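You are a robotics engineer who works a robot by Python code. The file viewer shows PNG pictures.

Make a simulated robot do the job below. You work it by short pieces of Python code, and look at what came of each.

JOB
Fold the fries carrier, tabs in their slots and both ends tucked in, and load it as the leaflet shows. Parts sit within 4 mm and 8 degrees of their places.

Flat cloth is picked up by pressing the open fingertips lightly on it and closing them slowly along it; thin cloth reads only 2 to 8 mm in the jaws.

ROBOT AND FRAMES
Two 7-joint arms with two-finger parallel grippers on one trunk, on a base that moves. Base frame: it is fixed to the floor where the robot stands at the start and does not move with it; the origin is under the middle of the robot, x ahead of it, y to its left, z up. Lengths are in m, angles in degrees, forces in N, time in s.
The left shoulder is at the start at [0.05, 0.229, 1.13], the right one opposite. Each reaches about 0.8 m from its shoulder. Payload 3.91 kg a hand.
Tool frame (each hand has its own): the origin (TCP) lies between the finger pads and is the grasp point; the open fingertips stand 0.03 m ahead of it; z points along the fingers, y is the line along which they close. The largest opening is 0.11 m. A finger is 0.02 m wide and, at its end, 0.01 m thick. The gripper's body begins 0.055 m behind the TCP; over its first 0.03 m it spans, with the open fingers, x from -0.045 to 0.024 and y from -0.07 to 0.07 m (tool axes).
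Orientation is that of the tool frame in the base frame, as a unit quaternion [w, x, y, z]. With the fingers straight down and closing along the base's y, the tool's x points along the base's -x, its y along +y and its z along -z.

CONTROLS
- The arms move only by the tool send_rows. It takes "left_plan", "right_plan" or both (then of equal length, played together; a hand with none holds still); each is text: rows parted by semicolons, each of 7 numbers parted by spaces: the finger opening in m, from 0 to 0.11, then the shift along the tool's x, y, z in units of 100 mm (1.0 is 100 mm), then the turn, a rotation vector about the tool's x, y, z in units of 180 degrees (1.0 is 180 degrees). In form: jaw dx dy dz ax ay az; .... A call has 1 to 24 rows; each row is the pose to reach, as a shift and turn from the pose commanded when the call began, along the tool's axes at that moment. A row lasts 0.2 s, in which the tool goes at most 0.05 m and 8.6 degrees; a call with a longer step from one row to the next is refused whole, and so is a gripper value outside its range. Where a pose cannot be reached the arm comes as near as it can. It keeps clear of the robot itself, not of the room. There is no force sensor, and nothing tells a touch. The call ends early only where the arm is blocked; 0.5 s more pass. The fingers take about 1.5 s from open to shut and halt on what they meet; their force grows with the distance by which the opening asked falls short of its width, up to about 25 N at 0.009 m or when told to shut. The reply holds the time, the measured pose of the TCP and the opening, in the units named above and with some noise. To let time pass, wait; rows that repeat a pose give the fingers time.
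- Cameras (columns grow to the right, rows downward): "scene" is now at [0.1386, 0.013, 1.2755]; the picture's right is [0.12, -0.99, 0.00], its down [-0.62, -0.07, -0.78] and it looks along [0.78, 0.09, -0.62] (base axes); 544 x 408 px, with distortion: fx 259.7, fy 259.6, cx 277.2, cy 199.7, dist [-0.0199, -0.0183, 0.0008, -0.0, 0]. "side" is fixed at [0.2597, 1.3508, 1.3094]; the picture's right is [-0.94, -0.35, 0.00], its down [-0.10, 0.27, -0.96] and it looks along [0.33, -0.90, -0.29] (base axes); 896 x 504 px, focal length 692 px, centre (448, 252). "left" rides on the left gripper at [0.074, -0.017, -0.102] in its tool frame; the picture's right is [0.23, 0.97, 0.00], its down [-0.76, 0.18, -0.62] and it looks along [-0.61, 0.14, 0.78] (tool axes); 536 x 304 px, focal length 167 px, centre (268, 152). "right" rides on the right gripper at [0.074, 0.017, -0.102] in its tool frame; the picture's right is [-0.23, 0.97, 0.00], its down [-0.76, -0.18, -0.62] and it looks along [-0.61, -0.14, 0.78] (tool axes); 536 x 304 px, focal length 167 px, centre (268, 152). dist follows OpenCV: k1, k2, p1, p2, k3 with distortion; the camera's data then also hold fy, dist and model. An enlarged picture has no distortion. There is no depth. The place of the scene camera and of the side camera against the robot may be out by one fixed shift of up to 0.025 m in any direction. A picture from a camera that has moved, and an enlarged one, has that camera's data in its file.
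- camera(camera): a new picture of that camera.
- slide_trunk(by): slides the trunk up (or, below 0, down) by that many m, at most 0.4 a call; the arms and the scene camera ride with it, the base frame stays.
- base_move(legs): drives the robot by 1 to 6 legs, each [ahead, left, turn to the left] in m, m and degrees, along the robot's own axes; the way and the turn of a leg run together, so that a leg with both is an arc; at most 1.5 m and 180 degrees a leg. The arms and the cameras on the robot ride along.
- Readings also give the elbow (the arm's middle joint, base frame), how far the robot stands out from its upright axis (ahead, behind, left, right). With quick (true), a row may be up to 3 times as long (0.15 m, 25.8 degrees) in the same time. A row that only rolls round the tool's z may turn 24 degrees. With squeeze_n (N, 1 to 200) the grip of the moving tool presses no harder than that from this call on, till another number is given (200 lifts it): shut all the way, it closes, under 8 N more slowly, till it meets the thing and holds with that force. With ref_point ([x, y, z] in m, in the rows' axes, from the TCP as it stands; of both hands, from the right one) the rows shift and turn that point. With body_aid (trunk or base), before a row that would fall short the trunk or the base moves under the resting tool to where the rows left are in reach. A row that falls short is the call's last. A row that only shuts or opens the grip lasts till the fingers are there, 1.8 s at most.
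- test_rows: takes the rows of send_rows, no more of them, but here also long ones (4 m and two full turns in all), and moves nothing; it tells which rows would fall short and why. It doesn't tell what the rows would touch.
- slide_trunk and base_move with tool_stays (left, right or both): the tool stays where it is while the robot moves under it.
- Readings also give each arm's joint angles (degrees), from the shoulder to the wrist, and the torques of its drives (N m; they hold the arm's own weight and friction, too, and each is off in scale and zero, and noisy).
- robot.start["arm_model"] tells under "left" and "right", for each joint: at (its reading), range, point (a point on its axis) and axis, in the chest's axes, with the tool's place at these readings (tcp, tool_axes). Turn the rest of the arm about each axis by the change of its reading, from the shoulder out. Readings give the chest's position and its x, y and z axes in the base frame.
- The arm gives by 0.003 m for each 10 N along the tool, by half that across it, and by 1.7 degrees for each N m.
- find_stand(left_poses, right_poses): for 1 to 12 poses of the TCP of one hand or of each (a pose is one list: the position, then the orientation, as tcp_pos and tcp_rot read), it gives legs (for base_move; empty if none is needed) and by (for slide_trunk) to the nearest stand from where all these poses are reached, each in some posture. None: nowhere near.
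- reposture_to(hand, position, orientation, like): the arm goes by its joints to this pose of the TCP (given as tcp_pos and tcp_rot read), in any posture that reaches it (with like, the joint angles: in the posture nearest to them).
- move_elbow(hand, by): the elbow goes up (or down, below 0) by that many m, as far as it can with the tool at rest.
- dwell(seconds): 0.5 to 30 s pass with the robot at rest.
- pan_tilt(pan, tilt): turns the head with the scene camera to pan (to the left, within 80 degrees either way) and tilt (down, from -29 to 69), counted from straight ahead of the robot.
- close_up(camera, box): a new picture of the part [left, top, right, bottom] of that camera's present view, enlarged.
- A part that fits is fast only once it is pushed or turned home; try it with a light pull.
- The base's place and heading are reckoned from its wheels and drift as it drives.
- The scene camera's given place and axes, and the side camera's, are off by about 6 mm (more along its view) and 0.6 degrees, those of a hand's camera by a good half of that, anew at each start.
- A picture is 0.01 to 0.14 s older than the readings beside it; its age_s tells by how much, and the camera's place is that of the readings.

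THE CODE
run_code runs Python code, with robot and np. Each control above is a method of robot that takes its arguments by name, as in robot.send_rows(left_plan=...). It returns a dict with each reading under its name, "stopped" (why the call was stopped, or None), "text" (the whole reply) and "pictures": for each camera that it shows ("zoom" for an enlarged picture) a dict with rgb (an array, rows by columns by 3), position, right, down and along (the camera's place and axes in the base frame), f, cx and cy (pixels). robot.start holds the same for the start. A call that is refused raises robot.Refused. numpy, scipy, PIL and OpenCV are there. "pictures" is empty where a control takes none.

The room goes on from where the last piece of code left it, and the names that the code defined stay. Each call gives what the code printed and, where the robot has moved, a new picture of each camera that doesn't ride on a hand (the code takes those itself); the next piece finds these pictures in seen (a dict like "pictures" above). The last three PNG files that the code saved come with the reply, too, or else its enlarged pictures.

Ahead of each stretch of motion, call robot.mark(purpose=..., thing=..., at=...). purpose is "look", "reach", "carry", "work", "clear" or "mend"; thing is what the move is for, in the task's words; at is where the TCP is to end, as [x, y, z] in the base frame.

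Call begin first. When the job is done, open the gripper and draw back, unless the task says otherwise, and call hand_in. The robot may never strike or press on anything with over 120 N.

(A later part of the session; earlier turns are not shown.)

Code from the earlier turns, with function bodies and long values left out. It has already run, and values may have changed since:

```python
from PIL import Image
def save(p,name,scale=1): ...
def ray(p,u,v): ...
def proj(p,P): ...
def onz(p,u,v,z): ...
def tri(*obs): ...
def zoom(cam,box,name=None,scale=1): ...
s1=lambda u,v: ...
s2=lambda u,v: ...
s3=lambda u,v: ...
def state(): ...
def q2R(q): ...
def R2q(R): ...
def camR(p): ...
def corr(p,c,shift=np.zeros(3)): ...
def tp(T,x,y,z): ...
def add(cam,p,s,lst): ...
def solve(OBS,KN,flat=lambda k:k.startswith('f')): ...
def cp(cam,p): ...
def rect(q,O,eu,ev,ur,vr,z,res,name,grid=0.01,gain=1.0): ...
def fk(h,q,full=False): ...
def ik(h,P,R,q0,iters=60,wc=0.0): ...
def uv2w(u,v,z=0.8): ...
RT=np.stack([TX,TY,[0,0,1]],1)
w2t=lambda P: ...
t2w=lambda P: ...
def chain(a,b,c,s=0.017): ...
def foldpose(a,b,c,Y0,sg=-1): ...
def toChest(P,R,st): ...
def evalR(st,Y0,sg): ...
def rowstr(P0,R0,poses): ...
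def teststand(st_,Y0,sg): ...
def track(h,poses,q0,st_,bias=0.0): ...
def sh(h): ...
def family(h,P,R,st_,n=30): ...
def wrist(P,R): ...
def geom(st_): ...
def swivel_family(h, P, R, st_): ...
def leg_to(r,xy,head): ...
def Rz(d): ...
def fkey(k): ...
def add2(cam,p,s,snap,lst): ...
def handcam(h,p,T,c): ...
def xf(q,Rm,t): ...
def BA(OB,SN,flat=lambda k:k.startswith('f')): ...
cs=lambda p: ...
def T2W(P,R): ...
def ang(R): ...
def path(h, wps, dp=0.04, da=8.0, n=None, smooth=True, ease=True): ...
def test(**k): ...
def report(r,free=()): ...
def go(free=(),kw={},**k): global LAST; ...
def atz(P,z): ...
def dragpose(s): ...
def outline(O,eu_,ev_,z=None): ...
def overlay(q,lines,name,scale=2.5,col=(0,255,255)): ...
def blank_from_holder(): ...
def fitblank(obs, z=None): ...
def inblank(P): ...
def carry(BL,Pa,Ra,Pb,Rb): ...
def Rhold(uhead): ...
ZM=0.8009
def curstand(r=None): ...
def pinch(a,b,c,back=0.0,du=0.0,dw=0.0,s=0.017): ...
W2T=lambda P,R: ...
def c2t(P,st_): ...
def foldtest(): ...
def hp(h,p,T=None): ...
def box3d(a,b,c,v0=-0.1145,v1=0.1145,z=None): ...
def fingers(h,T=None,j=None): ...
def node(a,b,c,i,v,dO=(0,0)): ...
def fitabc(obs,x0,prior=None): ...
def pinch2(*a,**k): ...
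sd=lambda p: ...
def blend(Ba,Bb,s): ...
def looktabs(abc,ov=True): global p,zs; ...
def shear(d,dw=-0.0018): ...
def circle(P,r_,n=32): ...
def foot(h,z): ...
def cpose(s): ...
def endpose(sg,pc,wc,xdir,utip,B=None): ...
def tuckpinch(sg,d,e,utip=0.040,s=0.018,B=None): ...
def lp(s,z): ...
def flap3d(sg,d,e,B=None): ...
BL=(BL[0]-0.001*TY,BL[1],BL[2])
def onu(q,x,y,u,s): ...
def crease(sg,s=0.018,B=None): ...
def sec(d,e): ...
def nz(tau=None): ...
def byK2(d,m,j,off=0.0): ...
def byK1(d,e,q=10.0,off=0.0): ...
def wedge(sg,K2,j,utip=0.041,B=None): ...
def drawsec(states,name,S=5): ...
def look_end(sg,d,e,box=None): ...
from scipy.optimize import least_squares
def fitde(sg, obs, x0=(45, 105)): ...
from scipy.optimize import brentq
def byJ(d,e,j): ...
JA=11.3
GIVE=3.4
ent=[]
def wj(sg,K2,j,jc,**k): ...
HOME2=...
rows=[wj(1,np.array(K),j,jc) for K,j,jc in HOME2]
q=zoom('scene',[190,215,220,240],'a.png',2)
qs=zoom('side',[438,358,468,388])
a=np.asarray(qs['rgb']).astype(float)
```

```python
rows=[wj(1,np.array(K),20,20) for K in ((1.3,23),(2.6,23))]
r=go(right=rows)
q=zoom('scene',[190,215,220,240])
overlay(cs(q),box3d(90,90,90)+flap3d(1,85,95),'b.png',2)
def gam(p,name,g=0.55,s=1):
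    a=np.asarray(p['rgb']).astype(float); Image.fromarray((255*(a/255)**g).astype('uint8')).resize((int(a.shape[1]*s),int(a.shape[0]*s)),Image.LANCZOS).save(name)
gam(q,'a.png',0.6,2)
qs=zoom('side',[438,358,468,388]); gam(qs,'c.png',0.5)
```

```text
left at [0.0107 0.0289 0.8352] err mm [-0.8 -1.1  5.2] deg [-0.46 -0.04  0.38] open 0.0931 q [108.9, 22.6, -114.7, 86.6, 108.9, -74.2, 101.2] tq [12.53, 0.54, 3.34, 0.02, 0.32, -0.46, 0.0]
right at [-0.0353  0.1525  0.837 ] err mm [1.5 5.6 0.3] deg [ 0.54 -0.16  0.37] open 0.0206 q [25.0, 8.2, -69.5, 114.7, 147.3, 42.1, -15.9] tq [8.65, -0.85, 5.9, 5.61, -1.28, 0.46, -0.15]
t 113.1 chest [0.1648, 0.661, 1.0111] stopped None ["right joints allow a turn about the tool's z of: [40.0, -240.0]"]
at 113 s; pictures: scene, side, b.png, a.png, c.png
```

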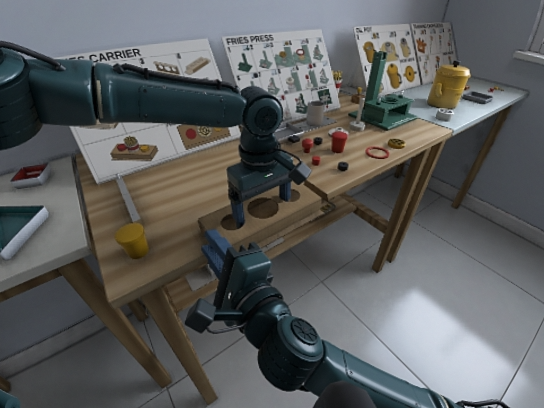

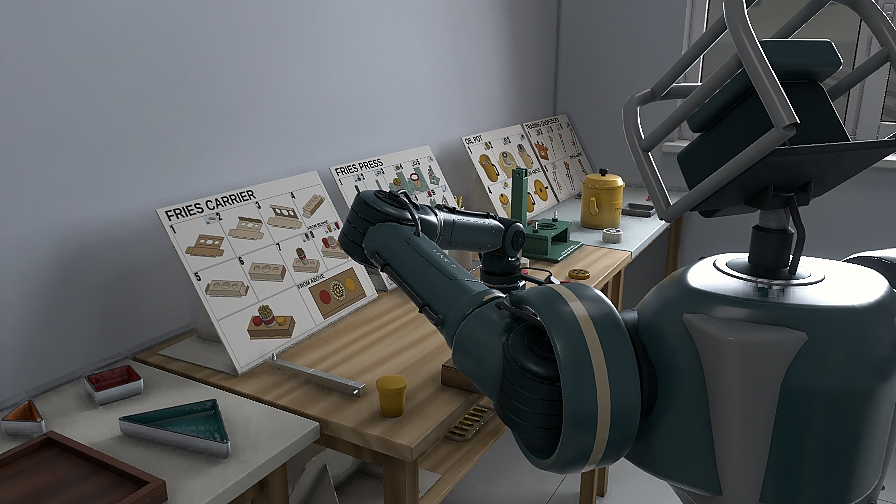

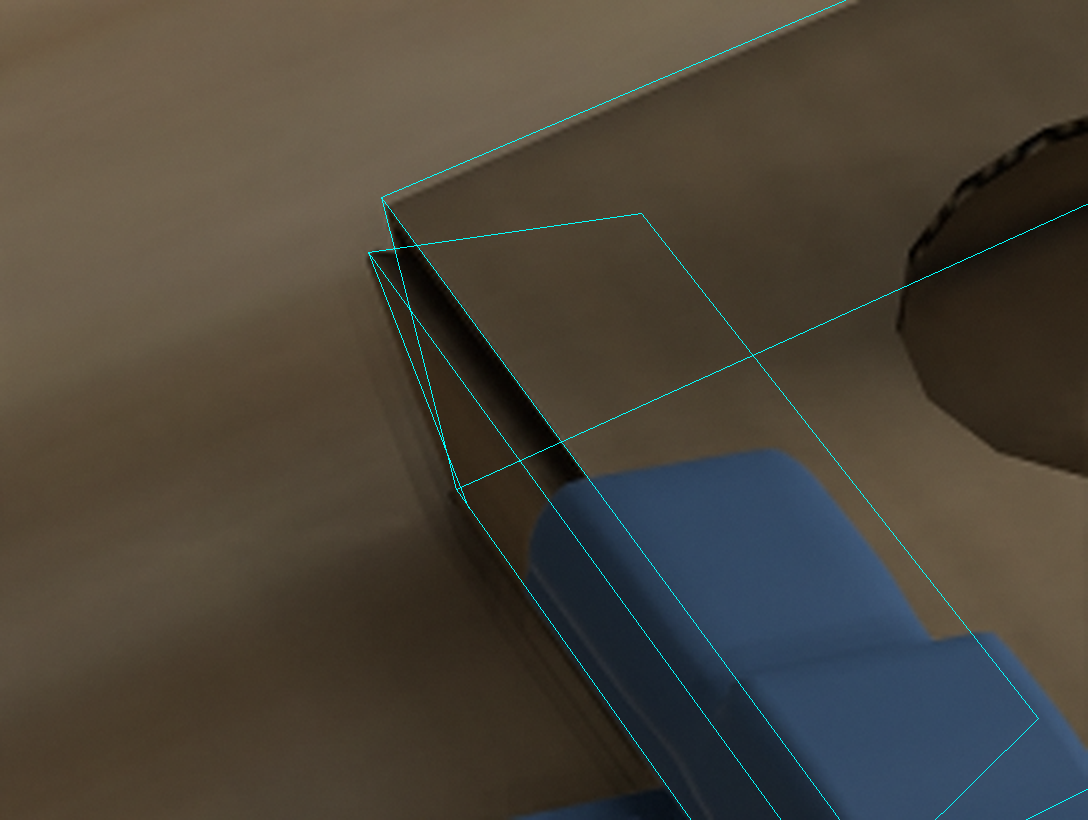

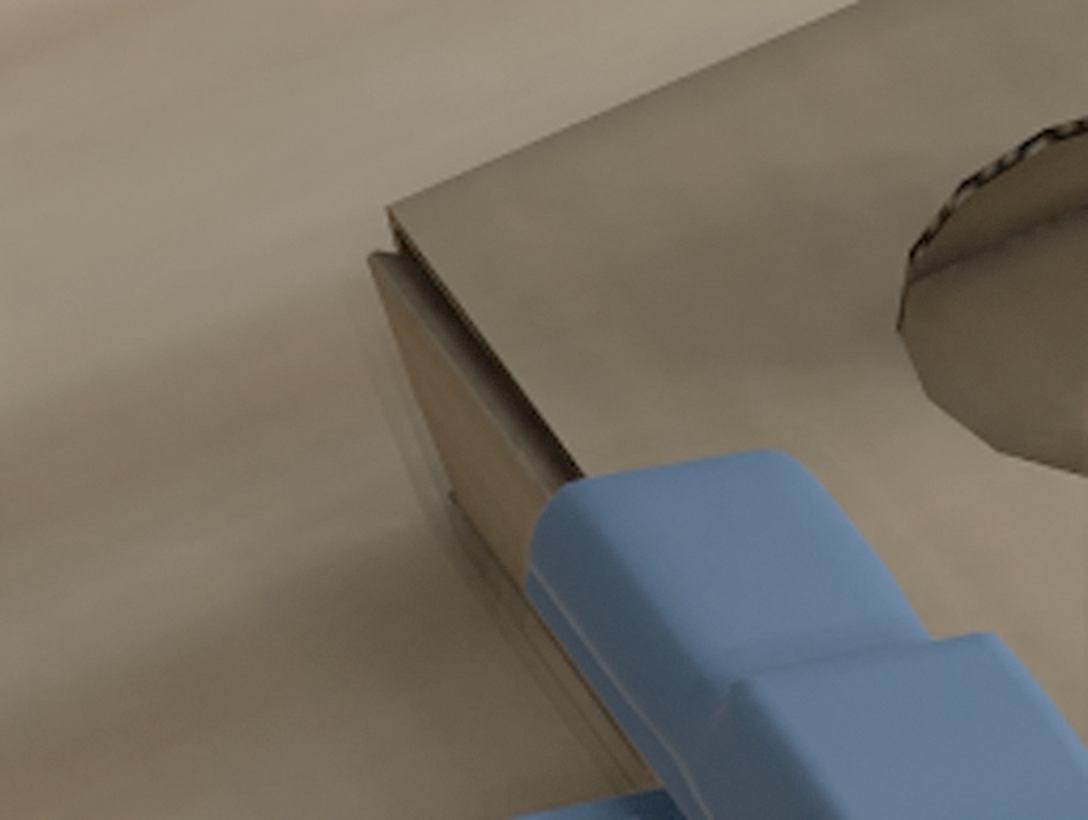

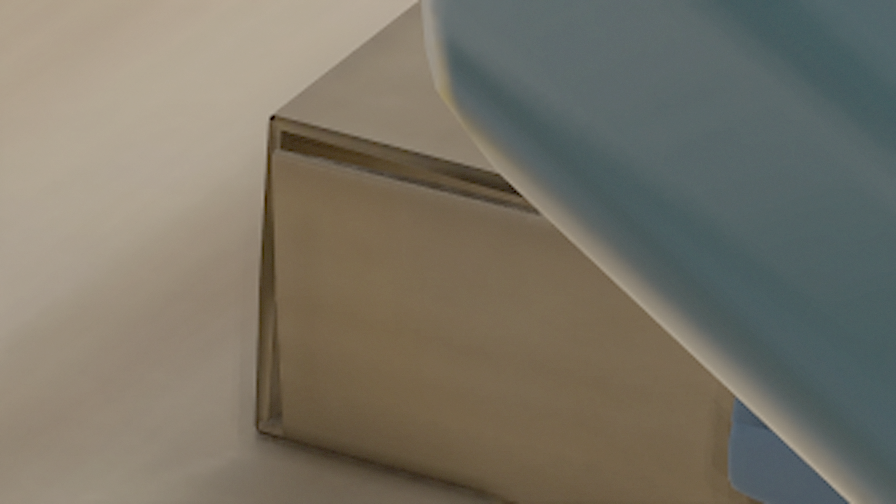

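```python
rows=[wj(1,np.array(K),20,20,utip=u_) for K,u_ in (((-2.5,23),0.041),((-7,23),0.036),((-9,22),0.016),((-9,21),-0.004),((-8,20),-0.012))]
robot.mark(purpose='clear',thing='left end flap of the fries carrier',at=[float(x) for x in rows[-1][1]])
r=go(right=rows)
q=zoom('scene',[180,210,250,270])
overlay(cs(q),box3d(90,90,90)+flap3d(1,85,95),'b.png',2)
gam(q,'a.png',0.6,2)
q2=zoom('right',[215,50,335,150]); gam(q2,'c.png',0.55,2)
```

```text
left at [0.0106 0.0288 0.8351] err mm [-0.9 -1.2  5.1] deg [-0.57 -0.05  0.38] open 0.0931 q [108.9, 22.8, -114.7, 86.7, 108.9, -74.2, 101.2] tq [12.76, 0.2, 3.29, -0.47, 0.3, -0.38, 0.0]
right at [-0.0883  0.1591  0.8321] err mm [ 1.5  1.6 -1.6] deg [ 0.3  -0.1  -0.08] open 0.0201 q [18.8, 13.8, -71.7, 123.8, 142.2, 44.6, -16.2] tq [6.04, -3.45, 2.24, 6.45, -0.73, -0.67, -0.04]
t 114.7 chest [0.1647, 0.6607, 1.0111] stopped None ["right joints allow a turn about the tool's z of: [30.0, -240.0]"]
at 115 s; pictures: scene, side, b.png, a.png, c.png
```

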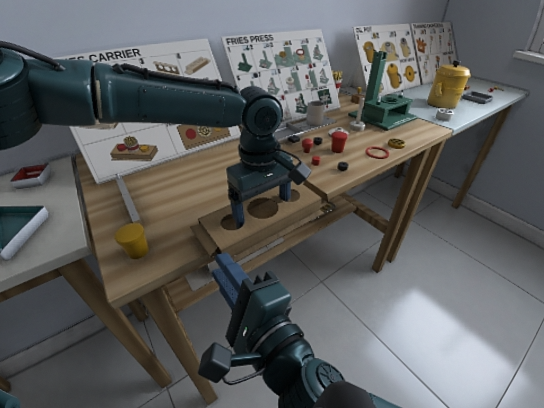

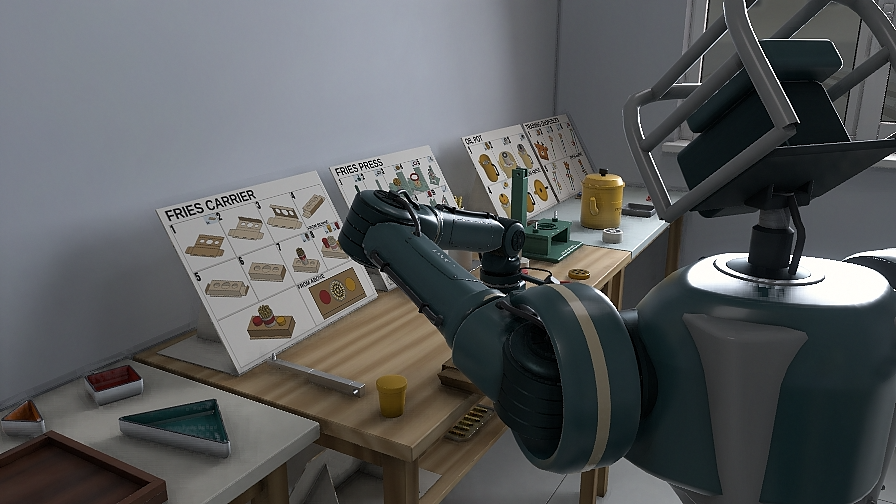

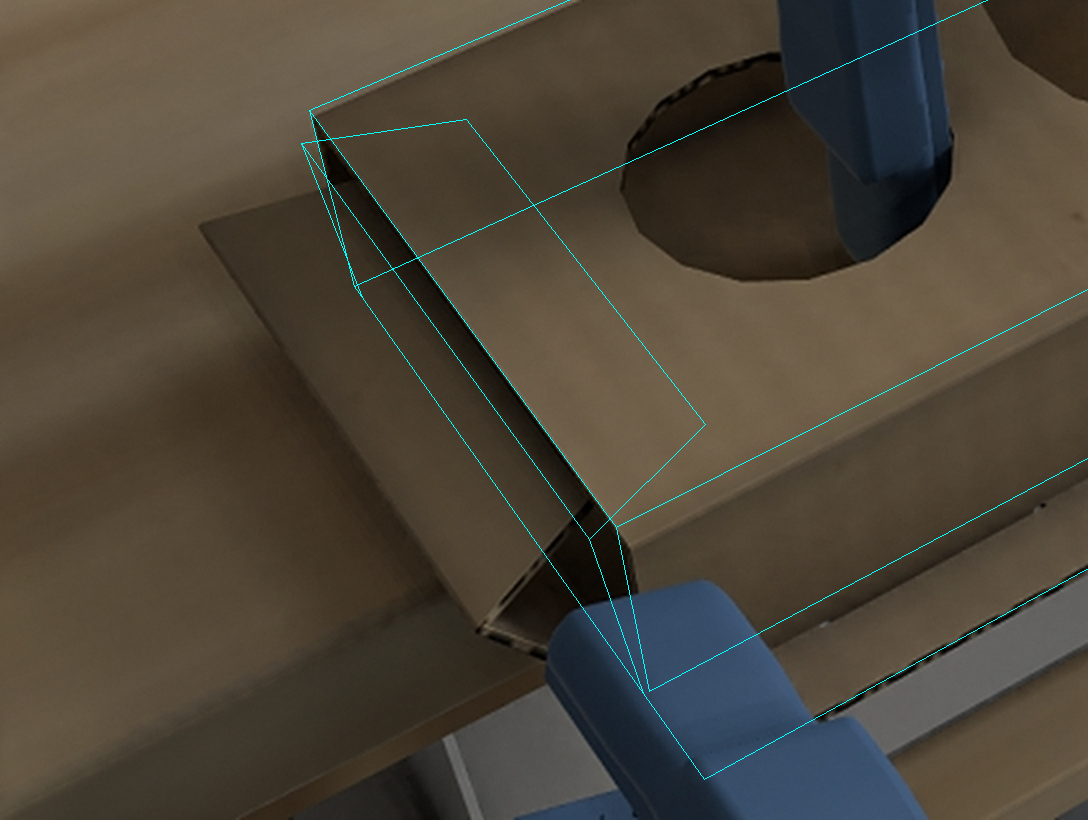

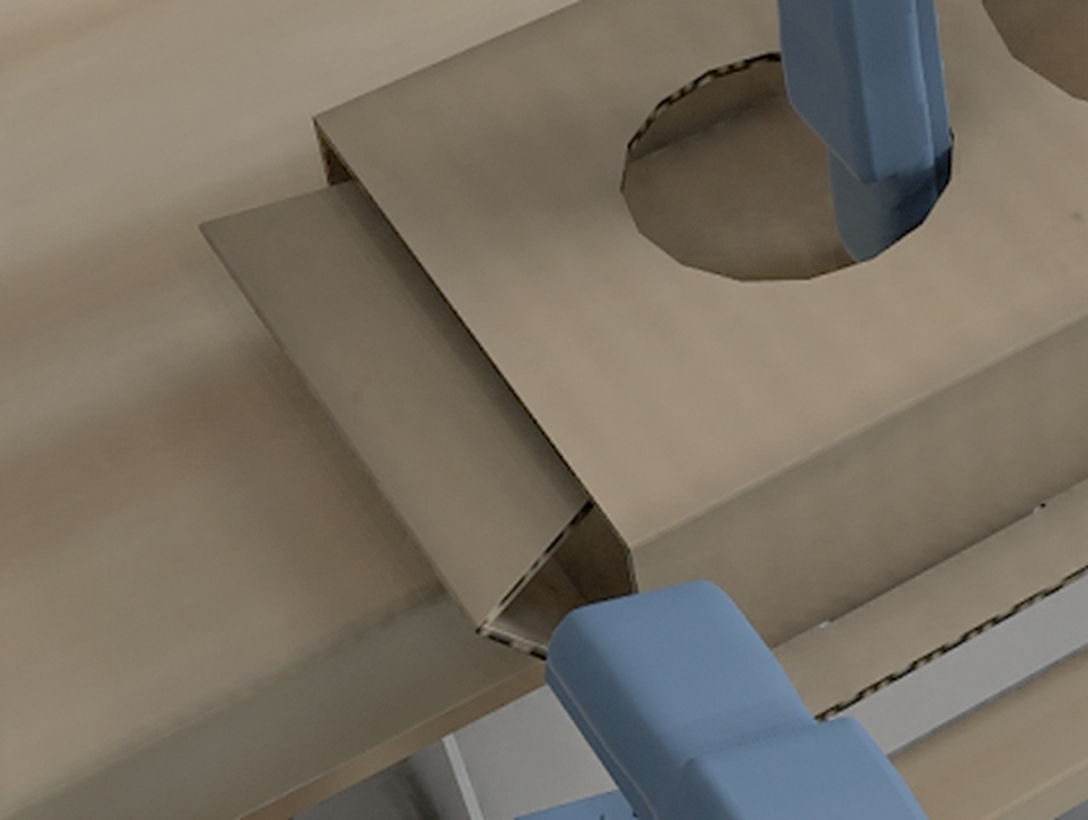

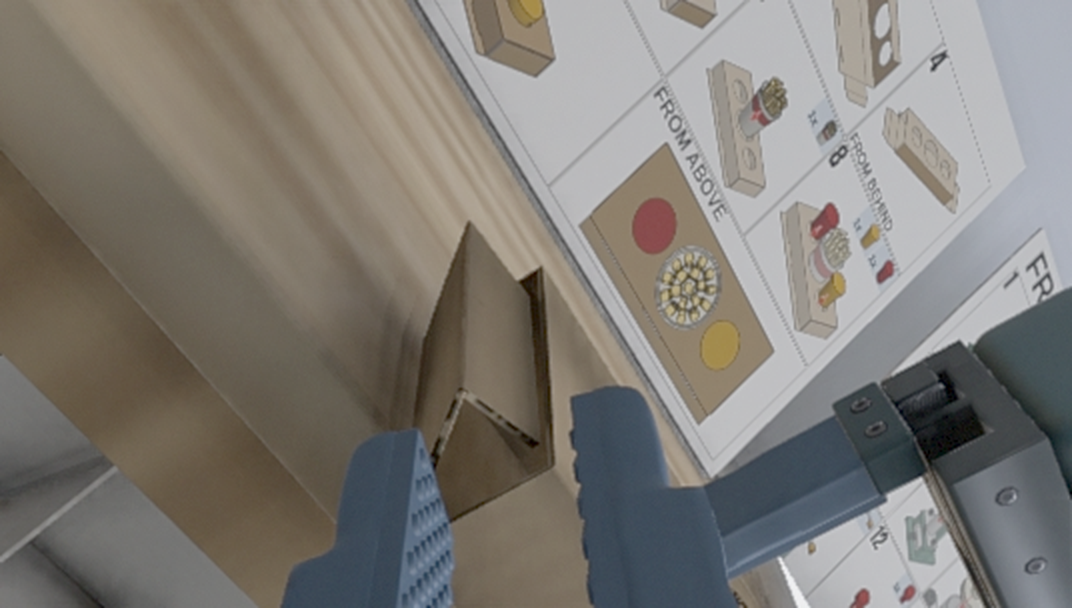

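```python
a=cs(q); b=hp('right',q2)
de=fitde(1,[(a,4,(199/2,225/2)),(a,1,(479/2,632/2)),(b,4,(469/2,221/2)),(b,1,(464/2,390/2)),(b,2,(537/2,445/2))],(55,110))
def wy(sg,K2,j,utip,yaw,jc=None,B=None):
    # like wedge, but yawed about the upright through the lower finger's inner tip corner (rear of the hand swings outward)
    _,P,R=wedge(sg,np.array(K2,float),j,utip,B); O,e_u,e_v=B or BL
    piv=atz(O,ZM)+sg*0.1145*e_v-sg*e_v*K2[0]/1000+utip*e_u
    Q=Rz(-sg*yaw); return ((j if jc is None else jc)/1000,piv+Q@(P-piv),Q@R)
rows=[wy(1,K,20,u_,y_) for K,u_,y_ in (((-15,19.5),-0.008,0.5),((-19.5,19),0.004,1.5),((-19.5,19),0.024,4),((-19,19.5),0.046,7),((-16.5,21),0.057,8),((-12.5,22.5),0.06,8),((-8,23.5),0.06,8),((-4,24),0.06,8),((-1,24),0.06,8),((1.5,24),0.06,8))]
print(test(right=rows))
for j,P,R in rows: print(np.round(w2t(P),4),np.round(RT.T@R[:,2],2))
```

```text
d,e [ 55.1 115.7] E [-18.   25.8] tip [ 1.7 29. ] res [ 1.6 -2.7  0.1 -1.6 -0.5 -0.  -3.4 -1.8 -1.2 -1.6]
every row is in reach
[-0.0857  0.1647  0.8332] [ 1.   -0.01  0.  ]
[-0.0736  0.1698  0.8327] [ 1.   -0.03  0.  ]
[-0.0533  0.1711  0.8327] [ 1.   -0.07  0.  ]
[-0.0308  0.1721  0.8332] [ 0.99 -0.12  0.  ]
[-0.0197  0.1701  0.8347] [ 0.99 -0.14  0.  ]
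[-0.0167  0.1661  0.8362] [ 0.99 -0.14  0.  ]
[-0.0167  0.1616  0.8372] [ 0.99 -0.14  0.  ]
[-0.0167  0.1576  0.8377] [ 0.99 -0.14  0.  ]
[-0.0167  0.1546  0.8377] [ 0.99 -0.14  0.  ]
[-0.0167  0.1521  0.8377] [ 0.99 -0.14  0.  ]
at 115 s; pictures: scene, side
```

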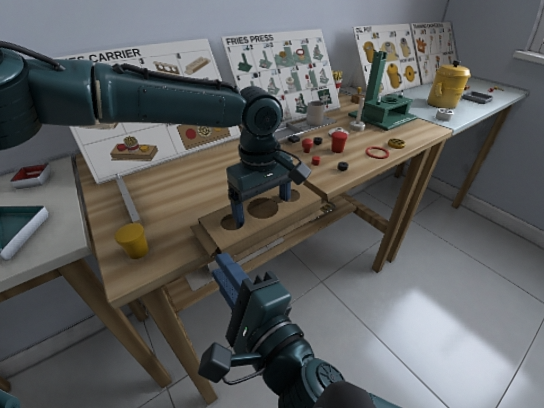

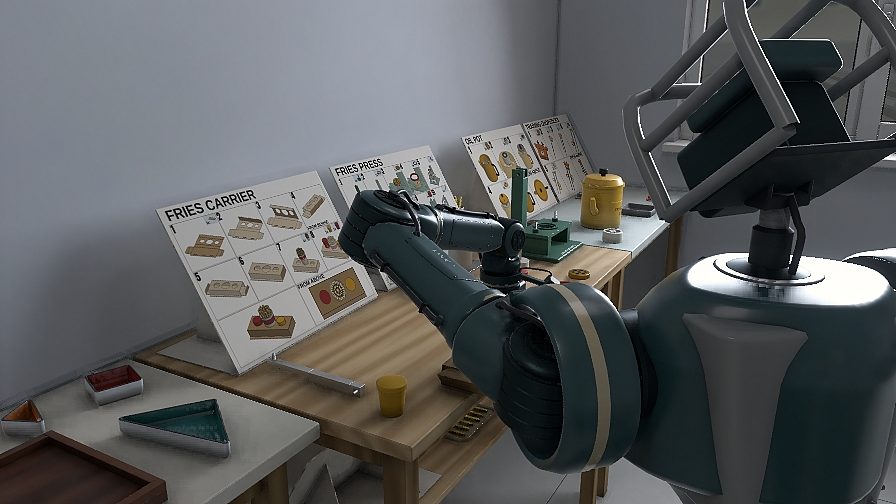

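```python
robot.mark(purpose='mend',thing='left end flap of the fries carrier',at=[float(x) for x in rows[-1][1]])
r=go(right=rows)
q=zoom('scene',[190,215,220,240])
overlay(cs(q),box3d(90,90,90)+flap3d(1,90,90),'b.png',2)
q2=zoom('right',[215,70,335,170]); gam(q2,'a.png',0.55,2)
qs=zoom('side',[438,358,468,388]); gam(qs,'c.png',0.5)
```

```text
left at [0.0105 0.029  0.8351] err mm [-1.  -1.   5.1] deg [-0.57 -0.05  0.38] open 0.0931 q [108.9, 22.7, -114.7, 86.7, 108.9, -74.2, 101.2] tq [12.64, 0.54, 2.85, -0.36, 0.34, -0.55, -0.04]
right at [-0.0163  0.1576  0.8375] err mm [ 0.4  5.5 -0.2] deg [-0.08 -0.32  0.67] open 0.0205 q [21.9, 0.4, -68.5, 109.1, 138.4, 47.0, -15.4] tq [7.83, -2.76, 4.81, 6.59, -1.24, 0.33, -0.16]
t 117.0 chest [0.1648, 0.661, 1.0111] stopped None ["right joints allow a turn about the tool's z of: [10.0, -220.0]"]
at 117 s; pictures: scene, side, b.png, a.png, c.png
```

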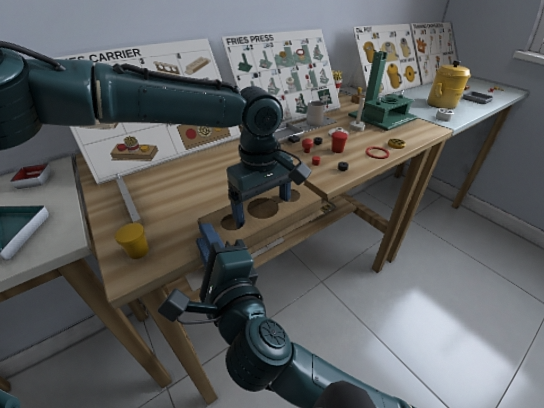

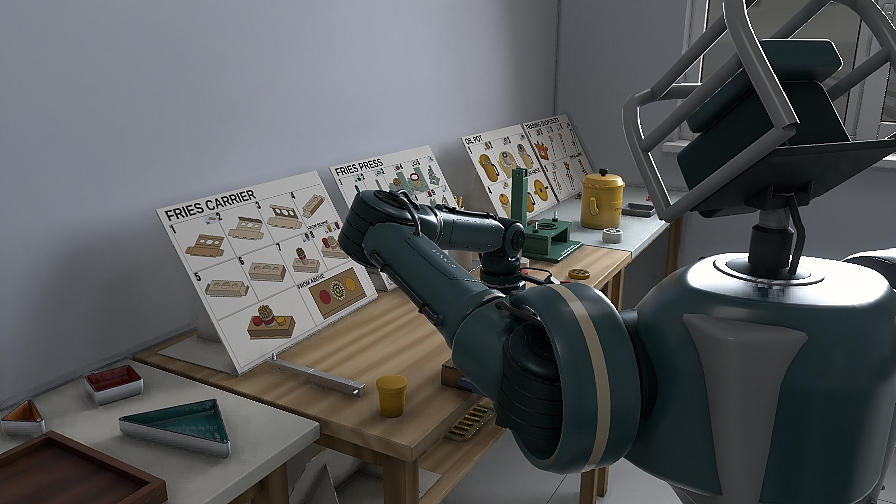

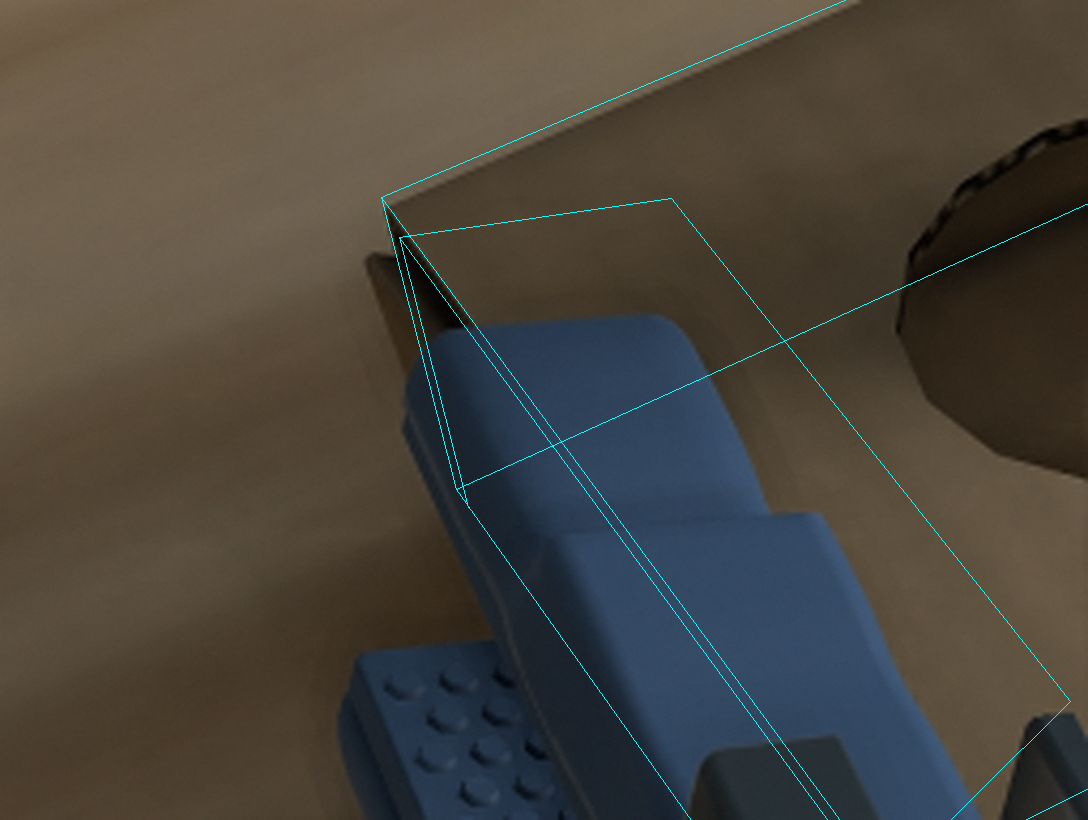

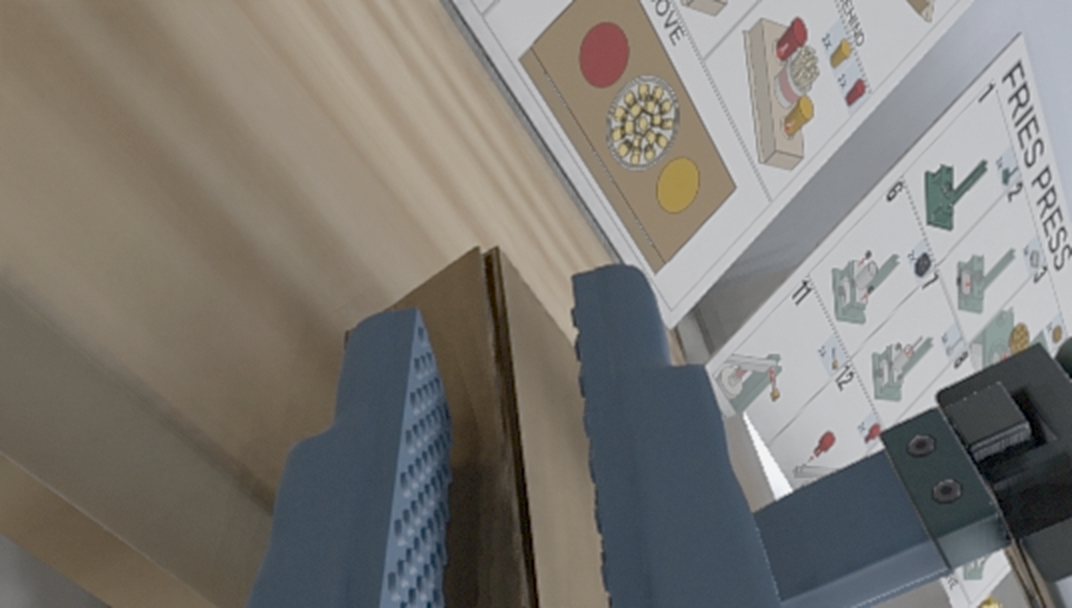

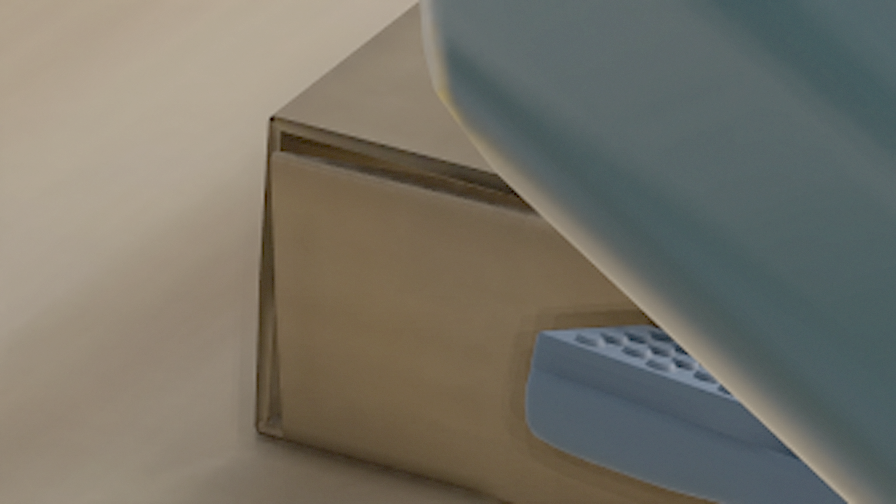

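```python
def jac(h,r,ahead=0.03):
    P,R,pts,axs=fk(h,r[h+'_joint angles'],True); Q=Rz(r['robot x, y, heading'][2]); P=P+R[:,2]*ahead
    J=np.array([np.cross(a,P-p) for a,p in zip(axs,pts)])   # 7x3 chest
    return J@Q.T@RT   # torque per N of force exerted, table axes
print(jac('right',r).round(3)); print(jac('left',r,0.0).round(3))
```

```text
[[ 0.126 -0.118  0.37 ]
 [-0.091 -0.324 -0.386]
 [ 0.091 -0.469  0.158]
 [-0.139  0.116  0.435]
 [ 0.012  0.092 -0.131]
 [-0.022 -0.178 -0.127]
 [ 0.     0.    -0.   ]]
[[ 0.128 -0.12   0.453]
 [ 0.347  0.184  0.043]
 [-0.177 -0.23   0.292]
 [-0.314  0.129 -0.1  ]
 [-0.18   0.034 -0.   ]
 [-0.036 -0.187  0.002]
 [-0.    -0.    -0.   ]]
at 117 s; pictures: none, as the robot has not moved
```

```python
robot.mark(purpose='work',thing='left end flap of the fries carrier',at=[float(x) for x in wy(1,(0,24),20,0.06,8)[1]])
rows=[wy(1,(p_,24),20,0.06,8) for p_ in (3.3,5.0,6.5)]
r=go(right=rows)
q=zoom('scene',[190,215,220,240])
overlay(cs(q),box3d(90,90,90)+flap3d(1,90,90),'b.png',2)
q2=zoom('right',[215,70,335,170]); gam(q2,'a.png',0.55,2)
qs=zoom('side',[438,358,468,388]); gam(qs,'c.png',0.5)
```

```text
left at [0.0103 0.0287 0.8352] err mm [-1.2 -1.3  5.2] deg [-0.58  0.07  0.38] open 0.0931 q [108.8, 22.5, -114.6, 86.4, 109.0, -74.2, 101.1] tq [12.32, 0.6, 2.04, 0.07, 0.41, -1.02, -0.09]
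right at [-0.0167  0.1541  0.8386] err mm [-0.1  7.   0.9] deg [ 0.3  -0.12  1.24] open 0.0209 q [22.3, 1.0, -68.3, 109.5, 139.6, 46.5, -15.5] tq [8.7, -1.19, 6.99, 5.94, -1.75, 1.05, -0.23]
t 118.2 chest [0.1648, 0.6609, 1.0111] stopped None ["right joints allow a turn about the tool's z of: [20.0, -220.0]"]
at 118 s; pictures: scene, side, b.png, a.png, c.png
```

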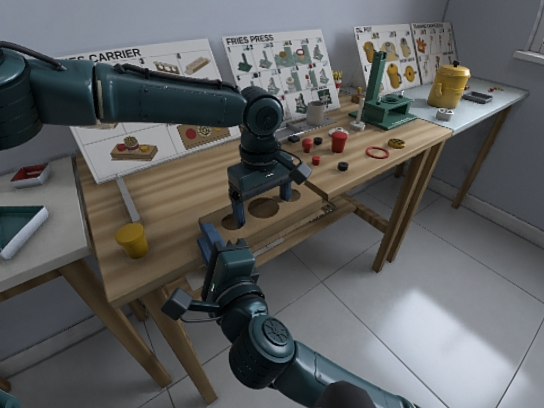

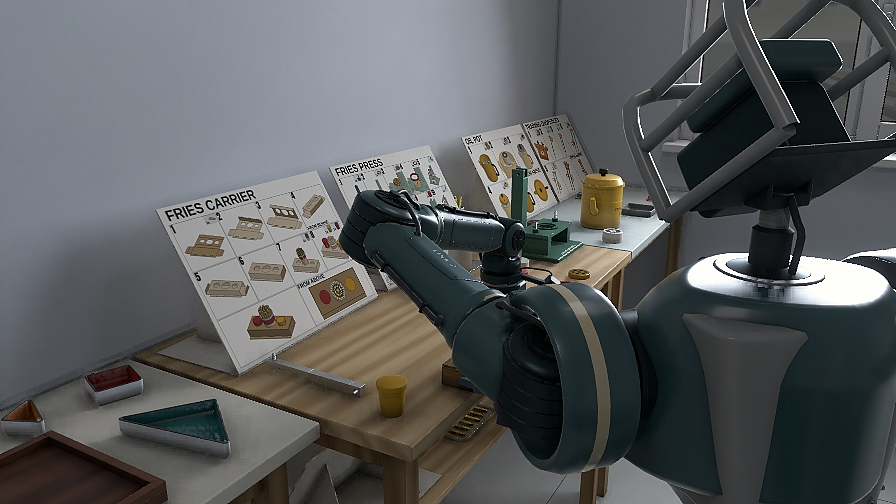

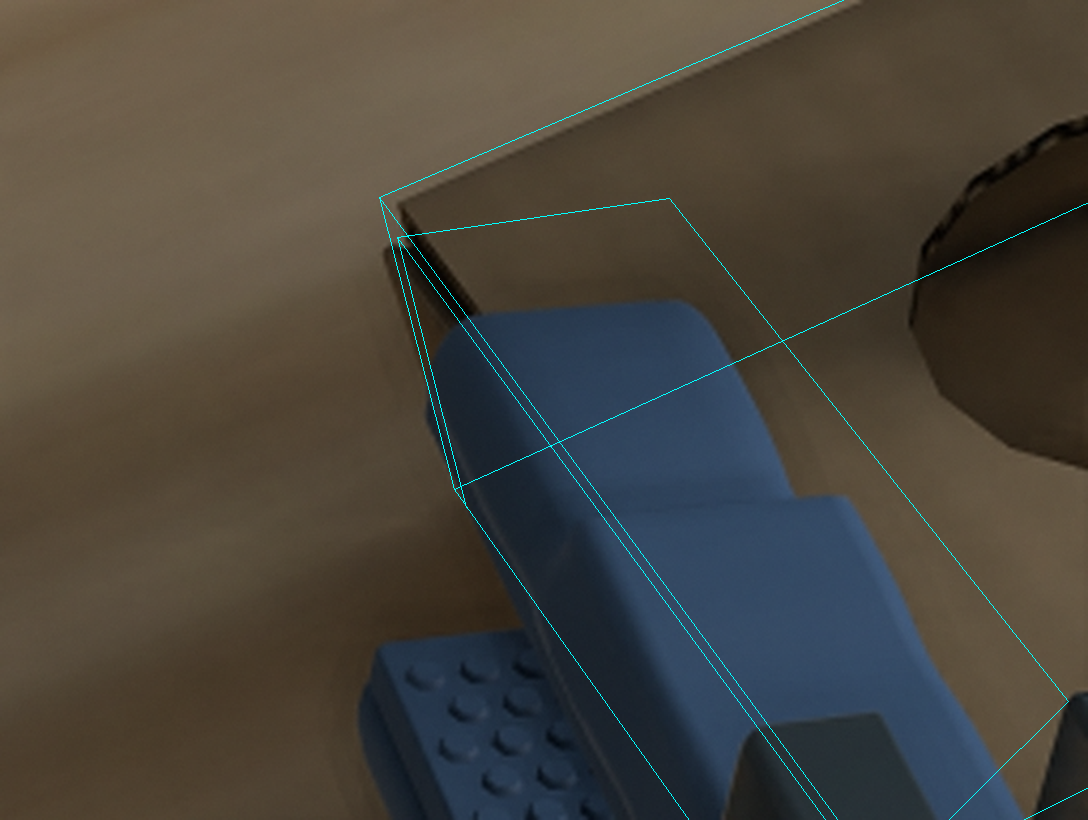

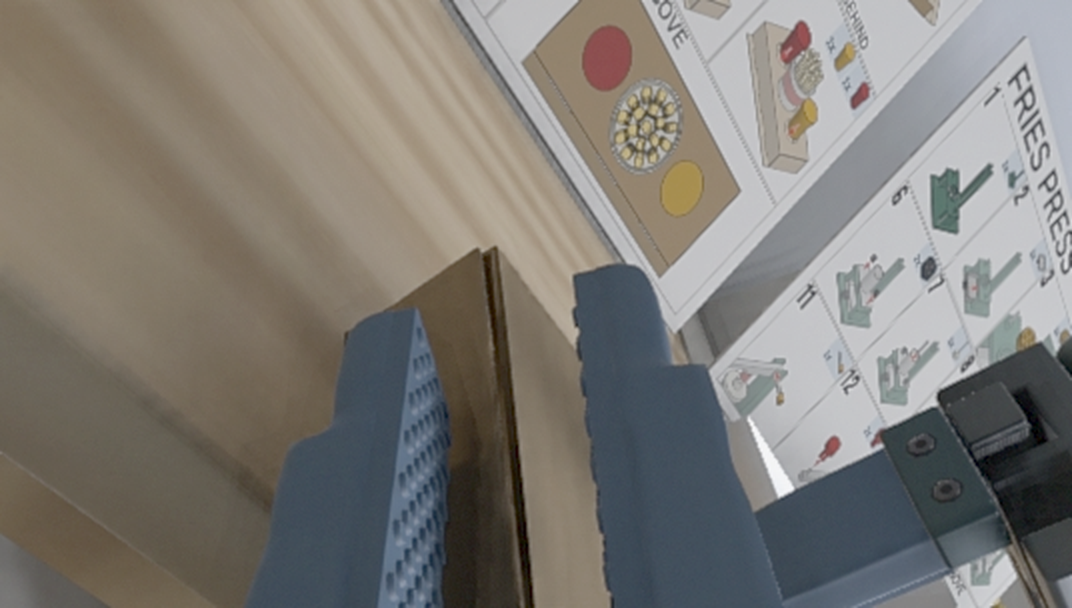

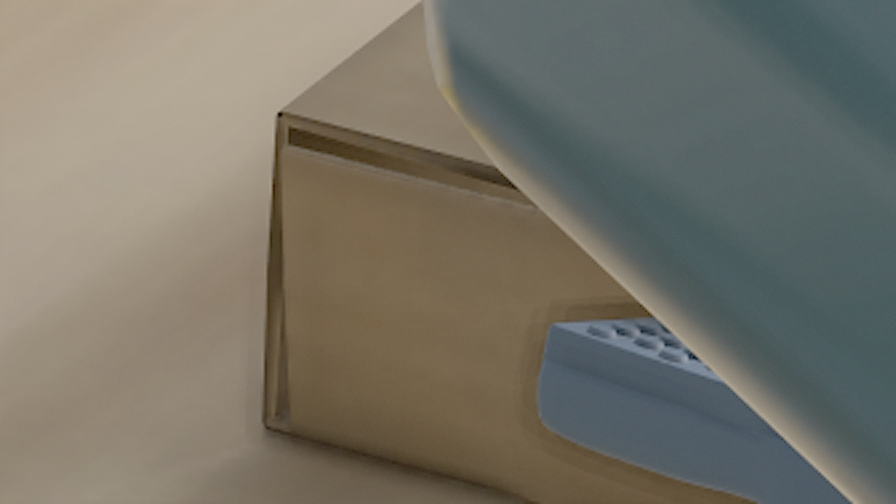

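```python
Tm=(np.array(r['right_tcp_pos']),q2R(r['right_tcp_rot']))
a=cs(q); b=hp('right',q2,Tm); c=sd(qs)
def dvec(P0,obs):
    # offset of a second point from P0, from pixel differences
    def res(x): return np.concatenate([(proj(cam,np.array([P0+RT@x/1000]))[0]-proj(cam,np.array([P0]))[0])-np.array(duv) for cam,duv in obs])
    s=least_squares(res,[0,0,0]); return s.x.round(2),s.fun.round(2)
P0=atz(BL[0],ZM)+0.106*BL[1]+0.1145*BL[2]+[0,0,0.035]
print(dvec(P0,[(a,((384-398)/2,(250-207)/2)),(c,(283-278,147-113))]))
print(dvec(P0,[(a,((384-398)/2,(250-207)/2)),(c,(283-278,147-113)),(b,((480-496)/2,0))]))
qa=zoom('scene',[195,218,207,227]); gam(qa,'a.png',0.5,2)
qb=zoom('right',[258,102,282,122]); gam(qb,'b.png',0.5,2)
qc=zoom('side',[440,361,456,373]); gam(qc,'c.png',0.45,1.3)
```

```text
(array([-1.96,  2.43, -2.16]), array([ 0.26,  0.68, -0.24, -0.37]))
(array([-1.99,  2.49, -2.1 ]), array([-0.05,  0.7 , -0.24, -0.55, -0.35,  0.81]))
at 118 s; pictures: a.png, b.png, c.png
```

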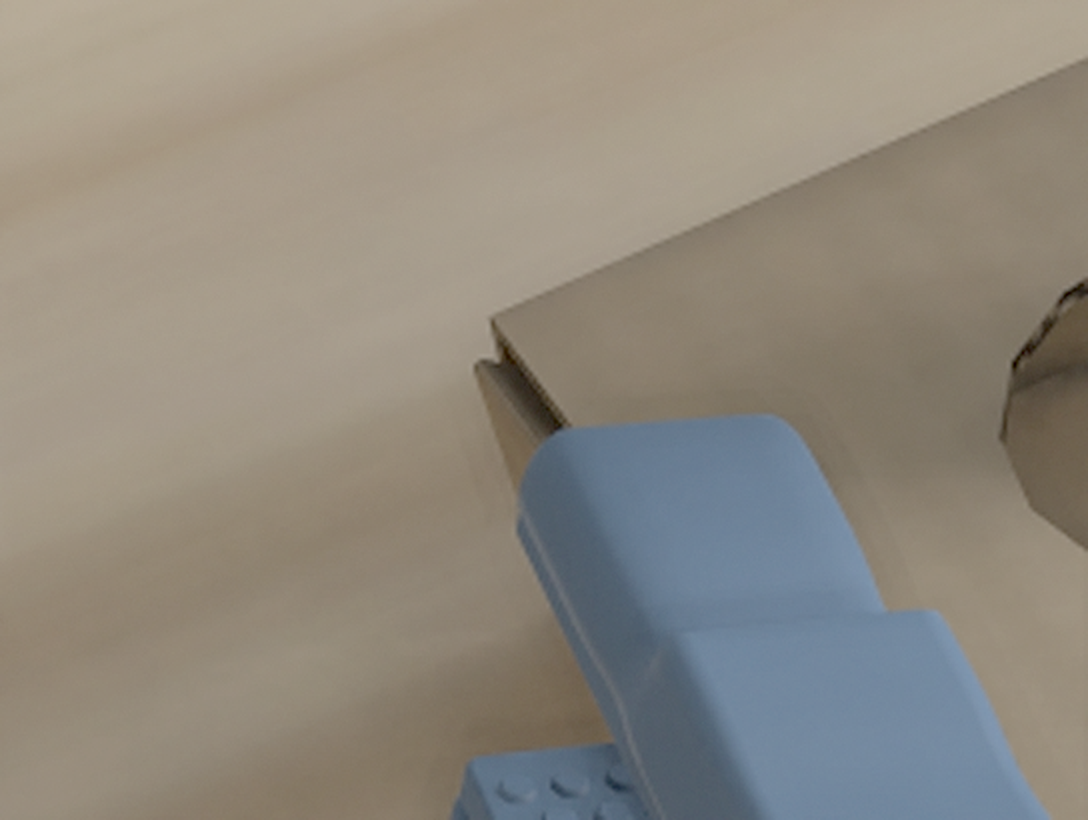

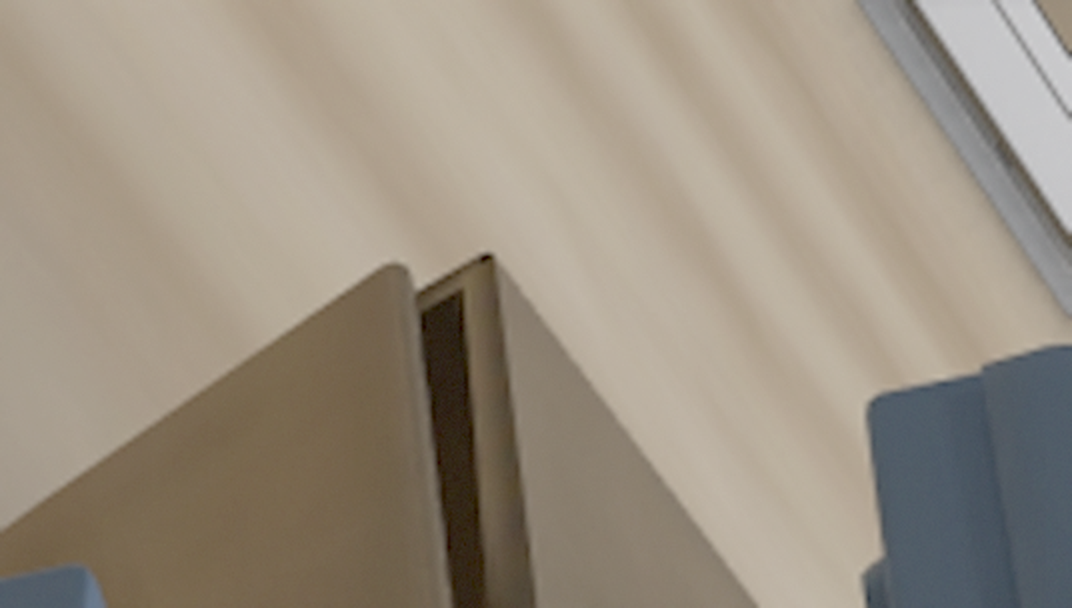

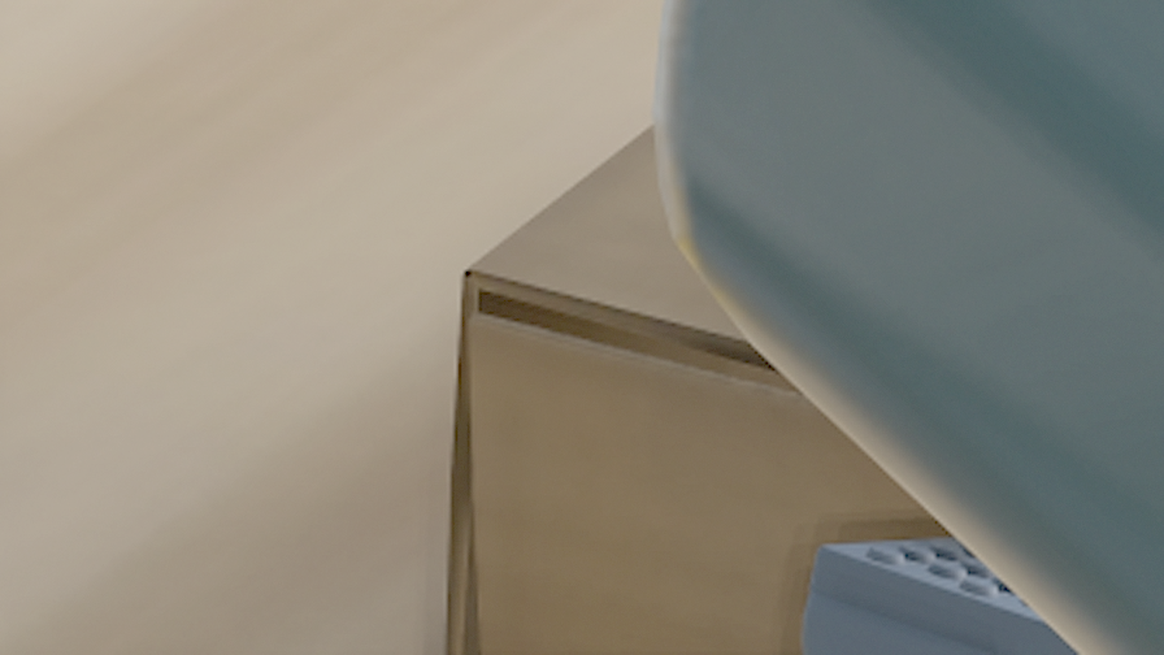

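```python
rows=[wy(1,(p_,24.5),20,0.06,8) for p_ in (8.3,10.0,11.5)]
r=go(right=rows)
q=zoom('scene',[190,215,220,240]); gam(q,'b.png',0.55,2)
qb=zoom('right',[258,102,282,122]); gam(qb,'a.png',0.5,2)
qs=zoom('side',[438,358,468,388]); gam(qs,'c.png',0.5)
```

```text
left at [0.0103 0.0262 0.8354] err mm [-1.2 -3.8  5.4] deg [-0.91 -0.08  0.38] open 0.0932 q [108.8, 22.4, -114.6, 86.2, 108.9, -73.9, 101.1] tq [11.96, 1.97, 1.31, 0.77, 0.52, -1.92, 0.0]
right at [-0.0176  0.1515  0.839 ] err mm [-1.   9.4  0.8] deg [ 0.51 -0.08  1.73] open 0.0212 q [22.6, 1.6, -68.0, 109.8, 140.6, 46.1, -15.6] tq [9.56, 0.82, 10.18, 4.72, -2.37, 2.06, -0.27]
t 119.1 chest [0.1649, 0.6608, 1.0111] stopped None ["right joints allow a turn about the tool's z of: [20.0, -220.0]"]
at 119 s; pictures: scene, side, b.png, a.png, c.png
```

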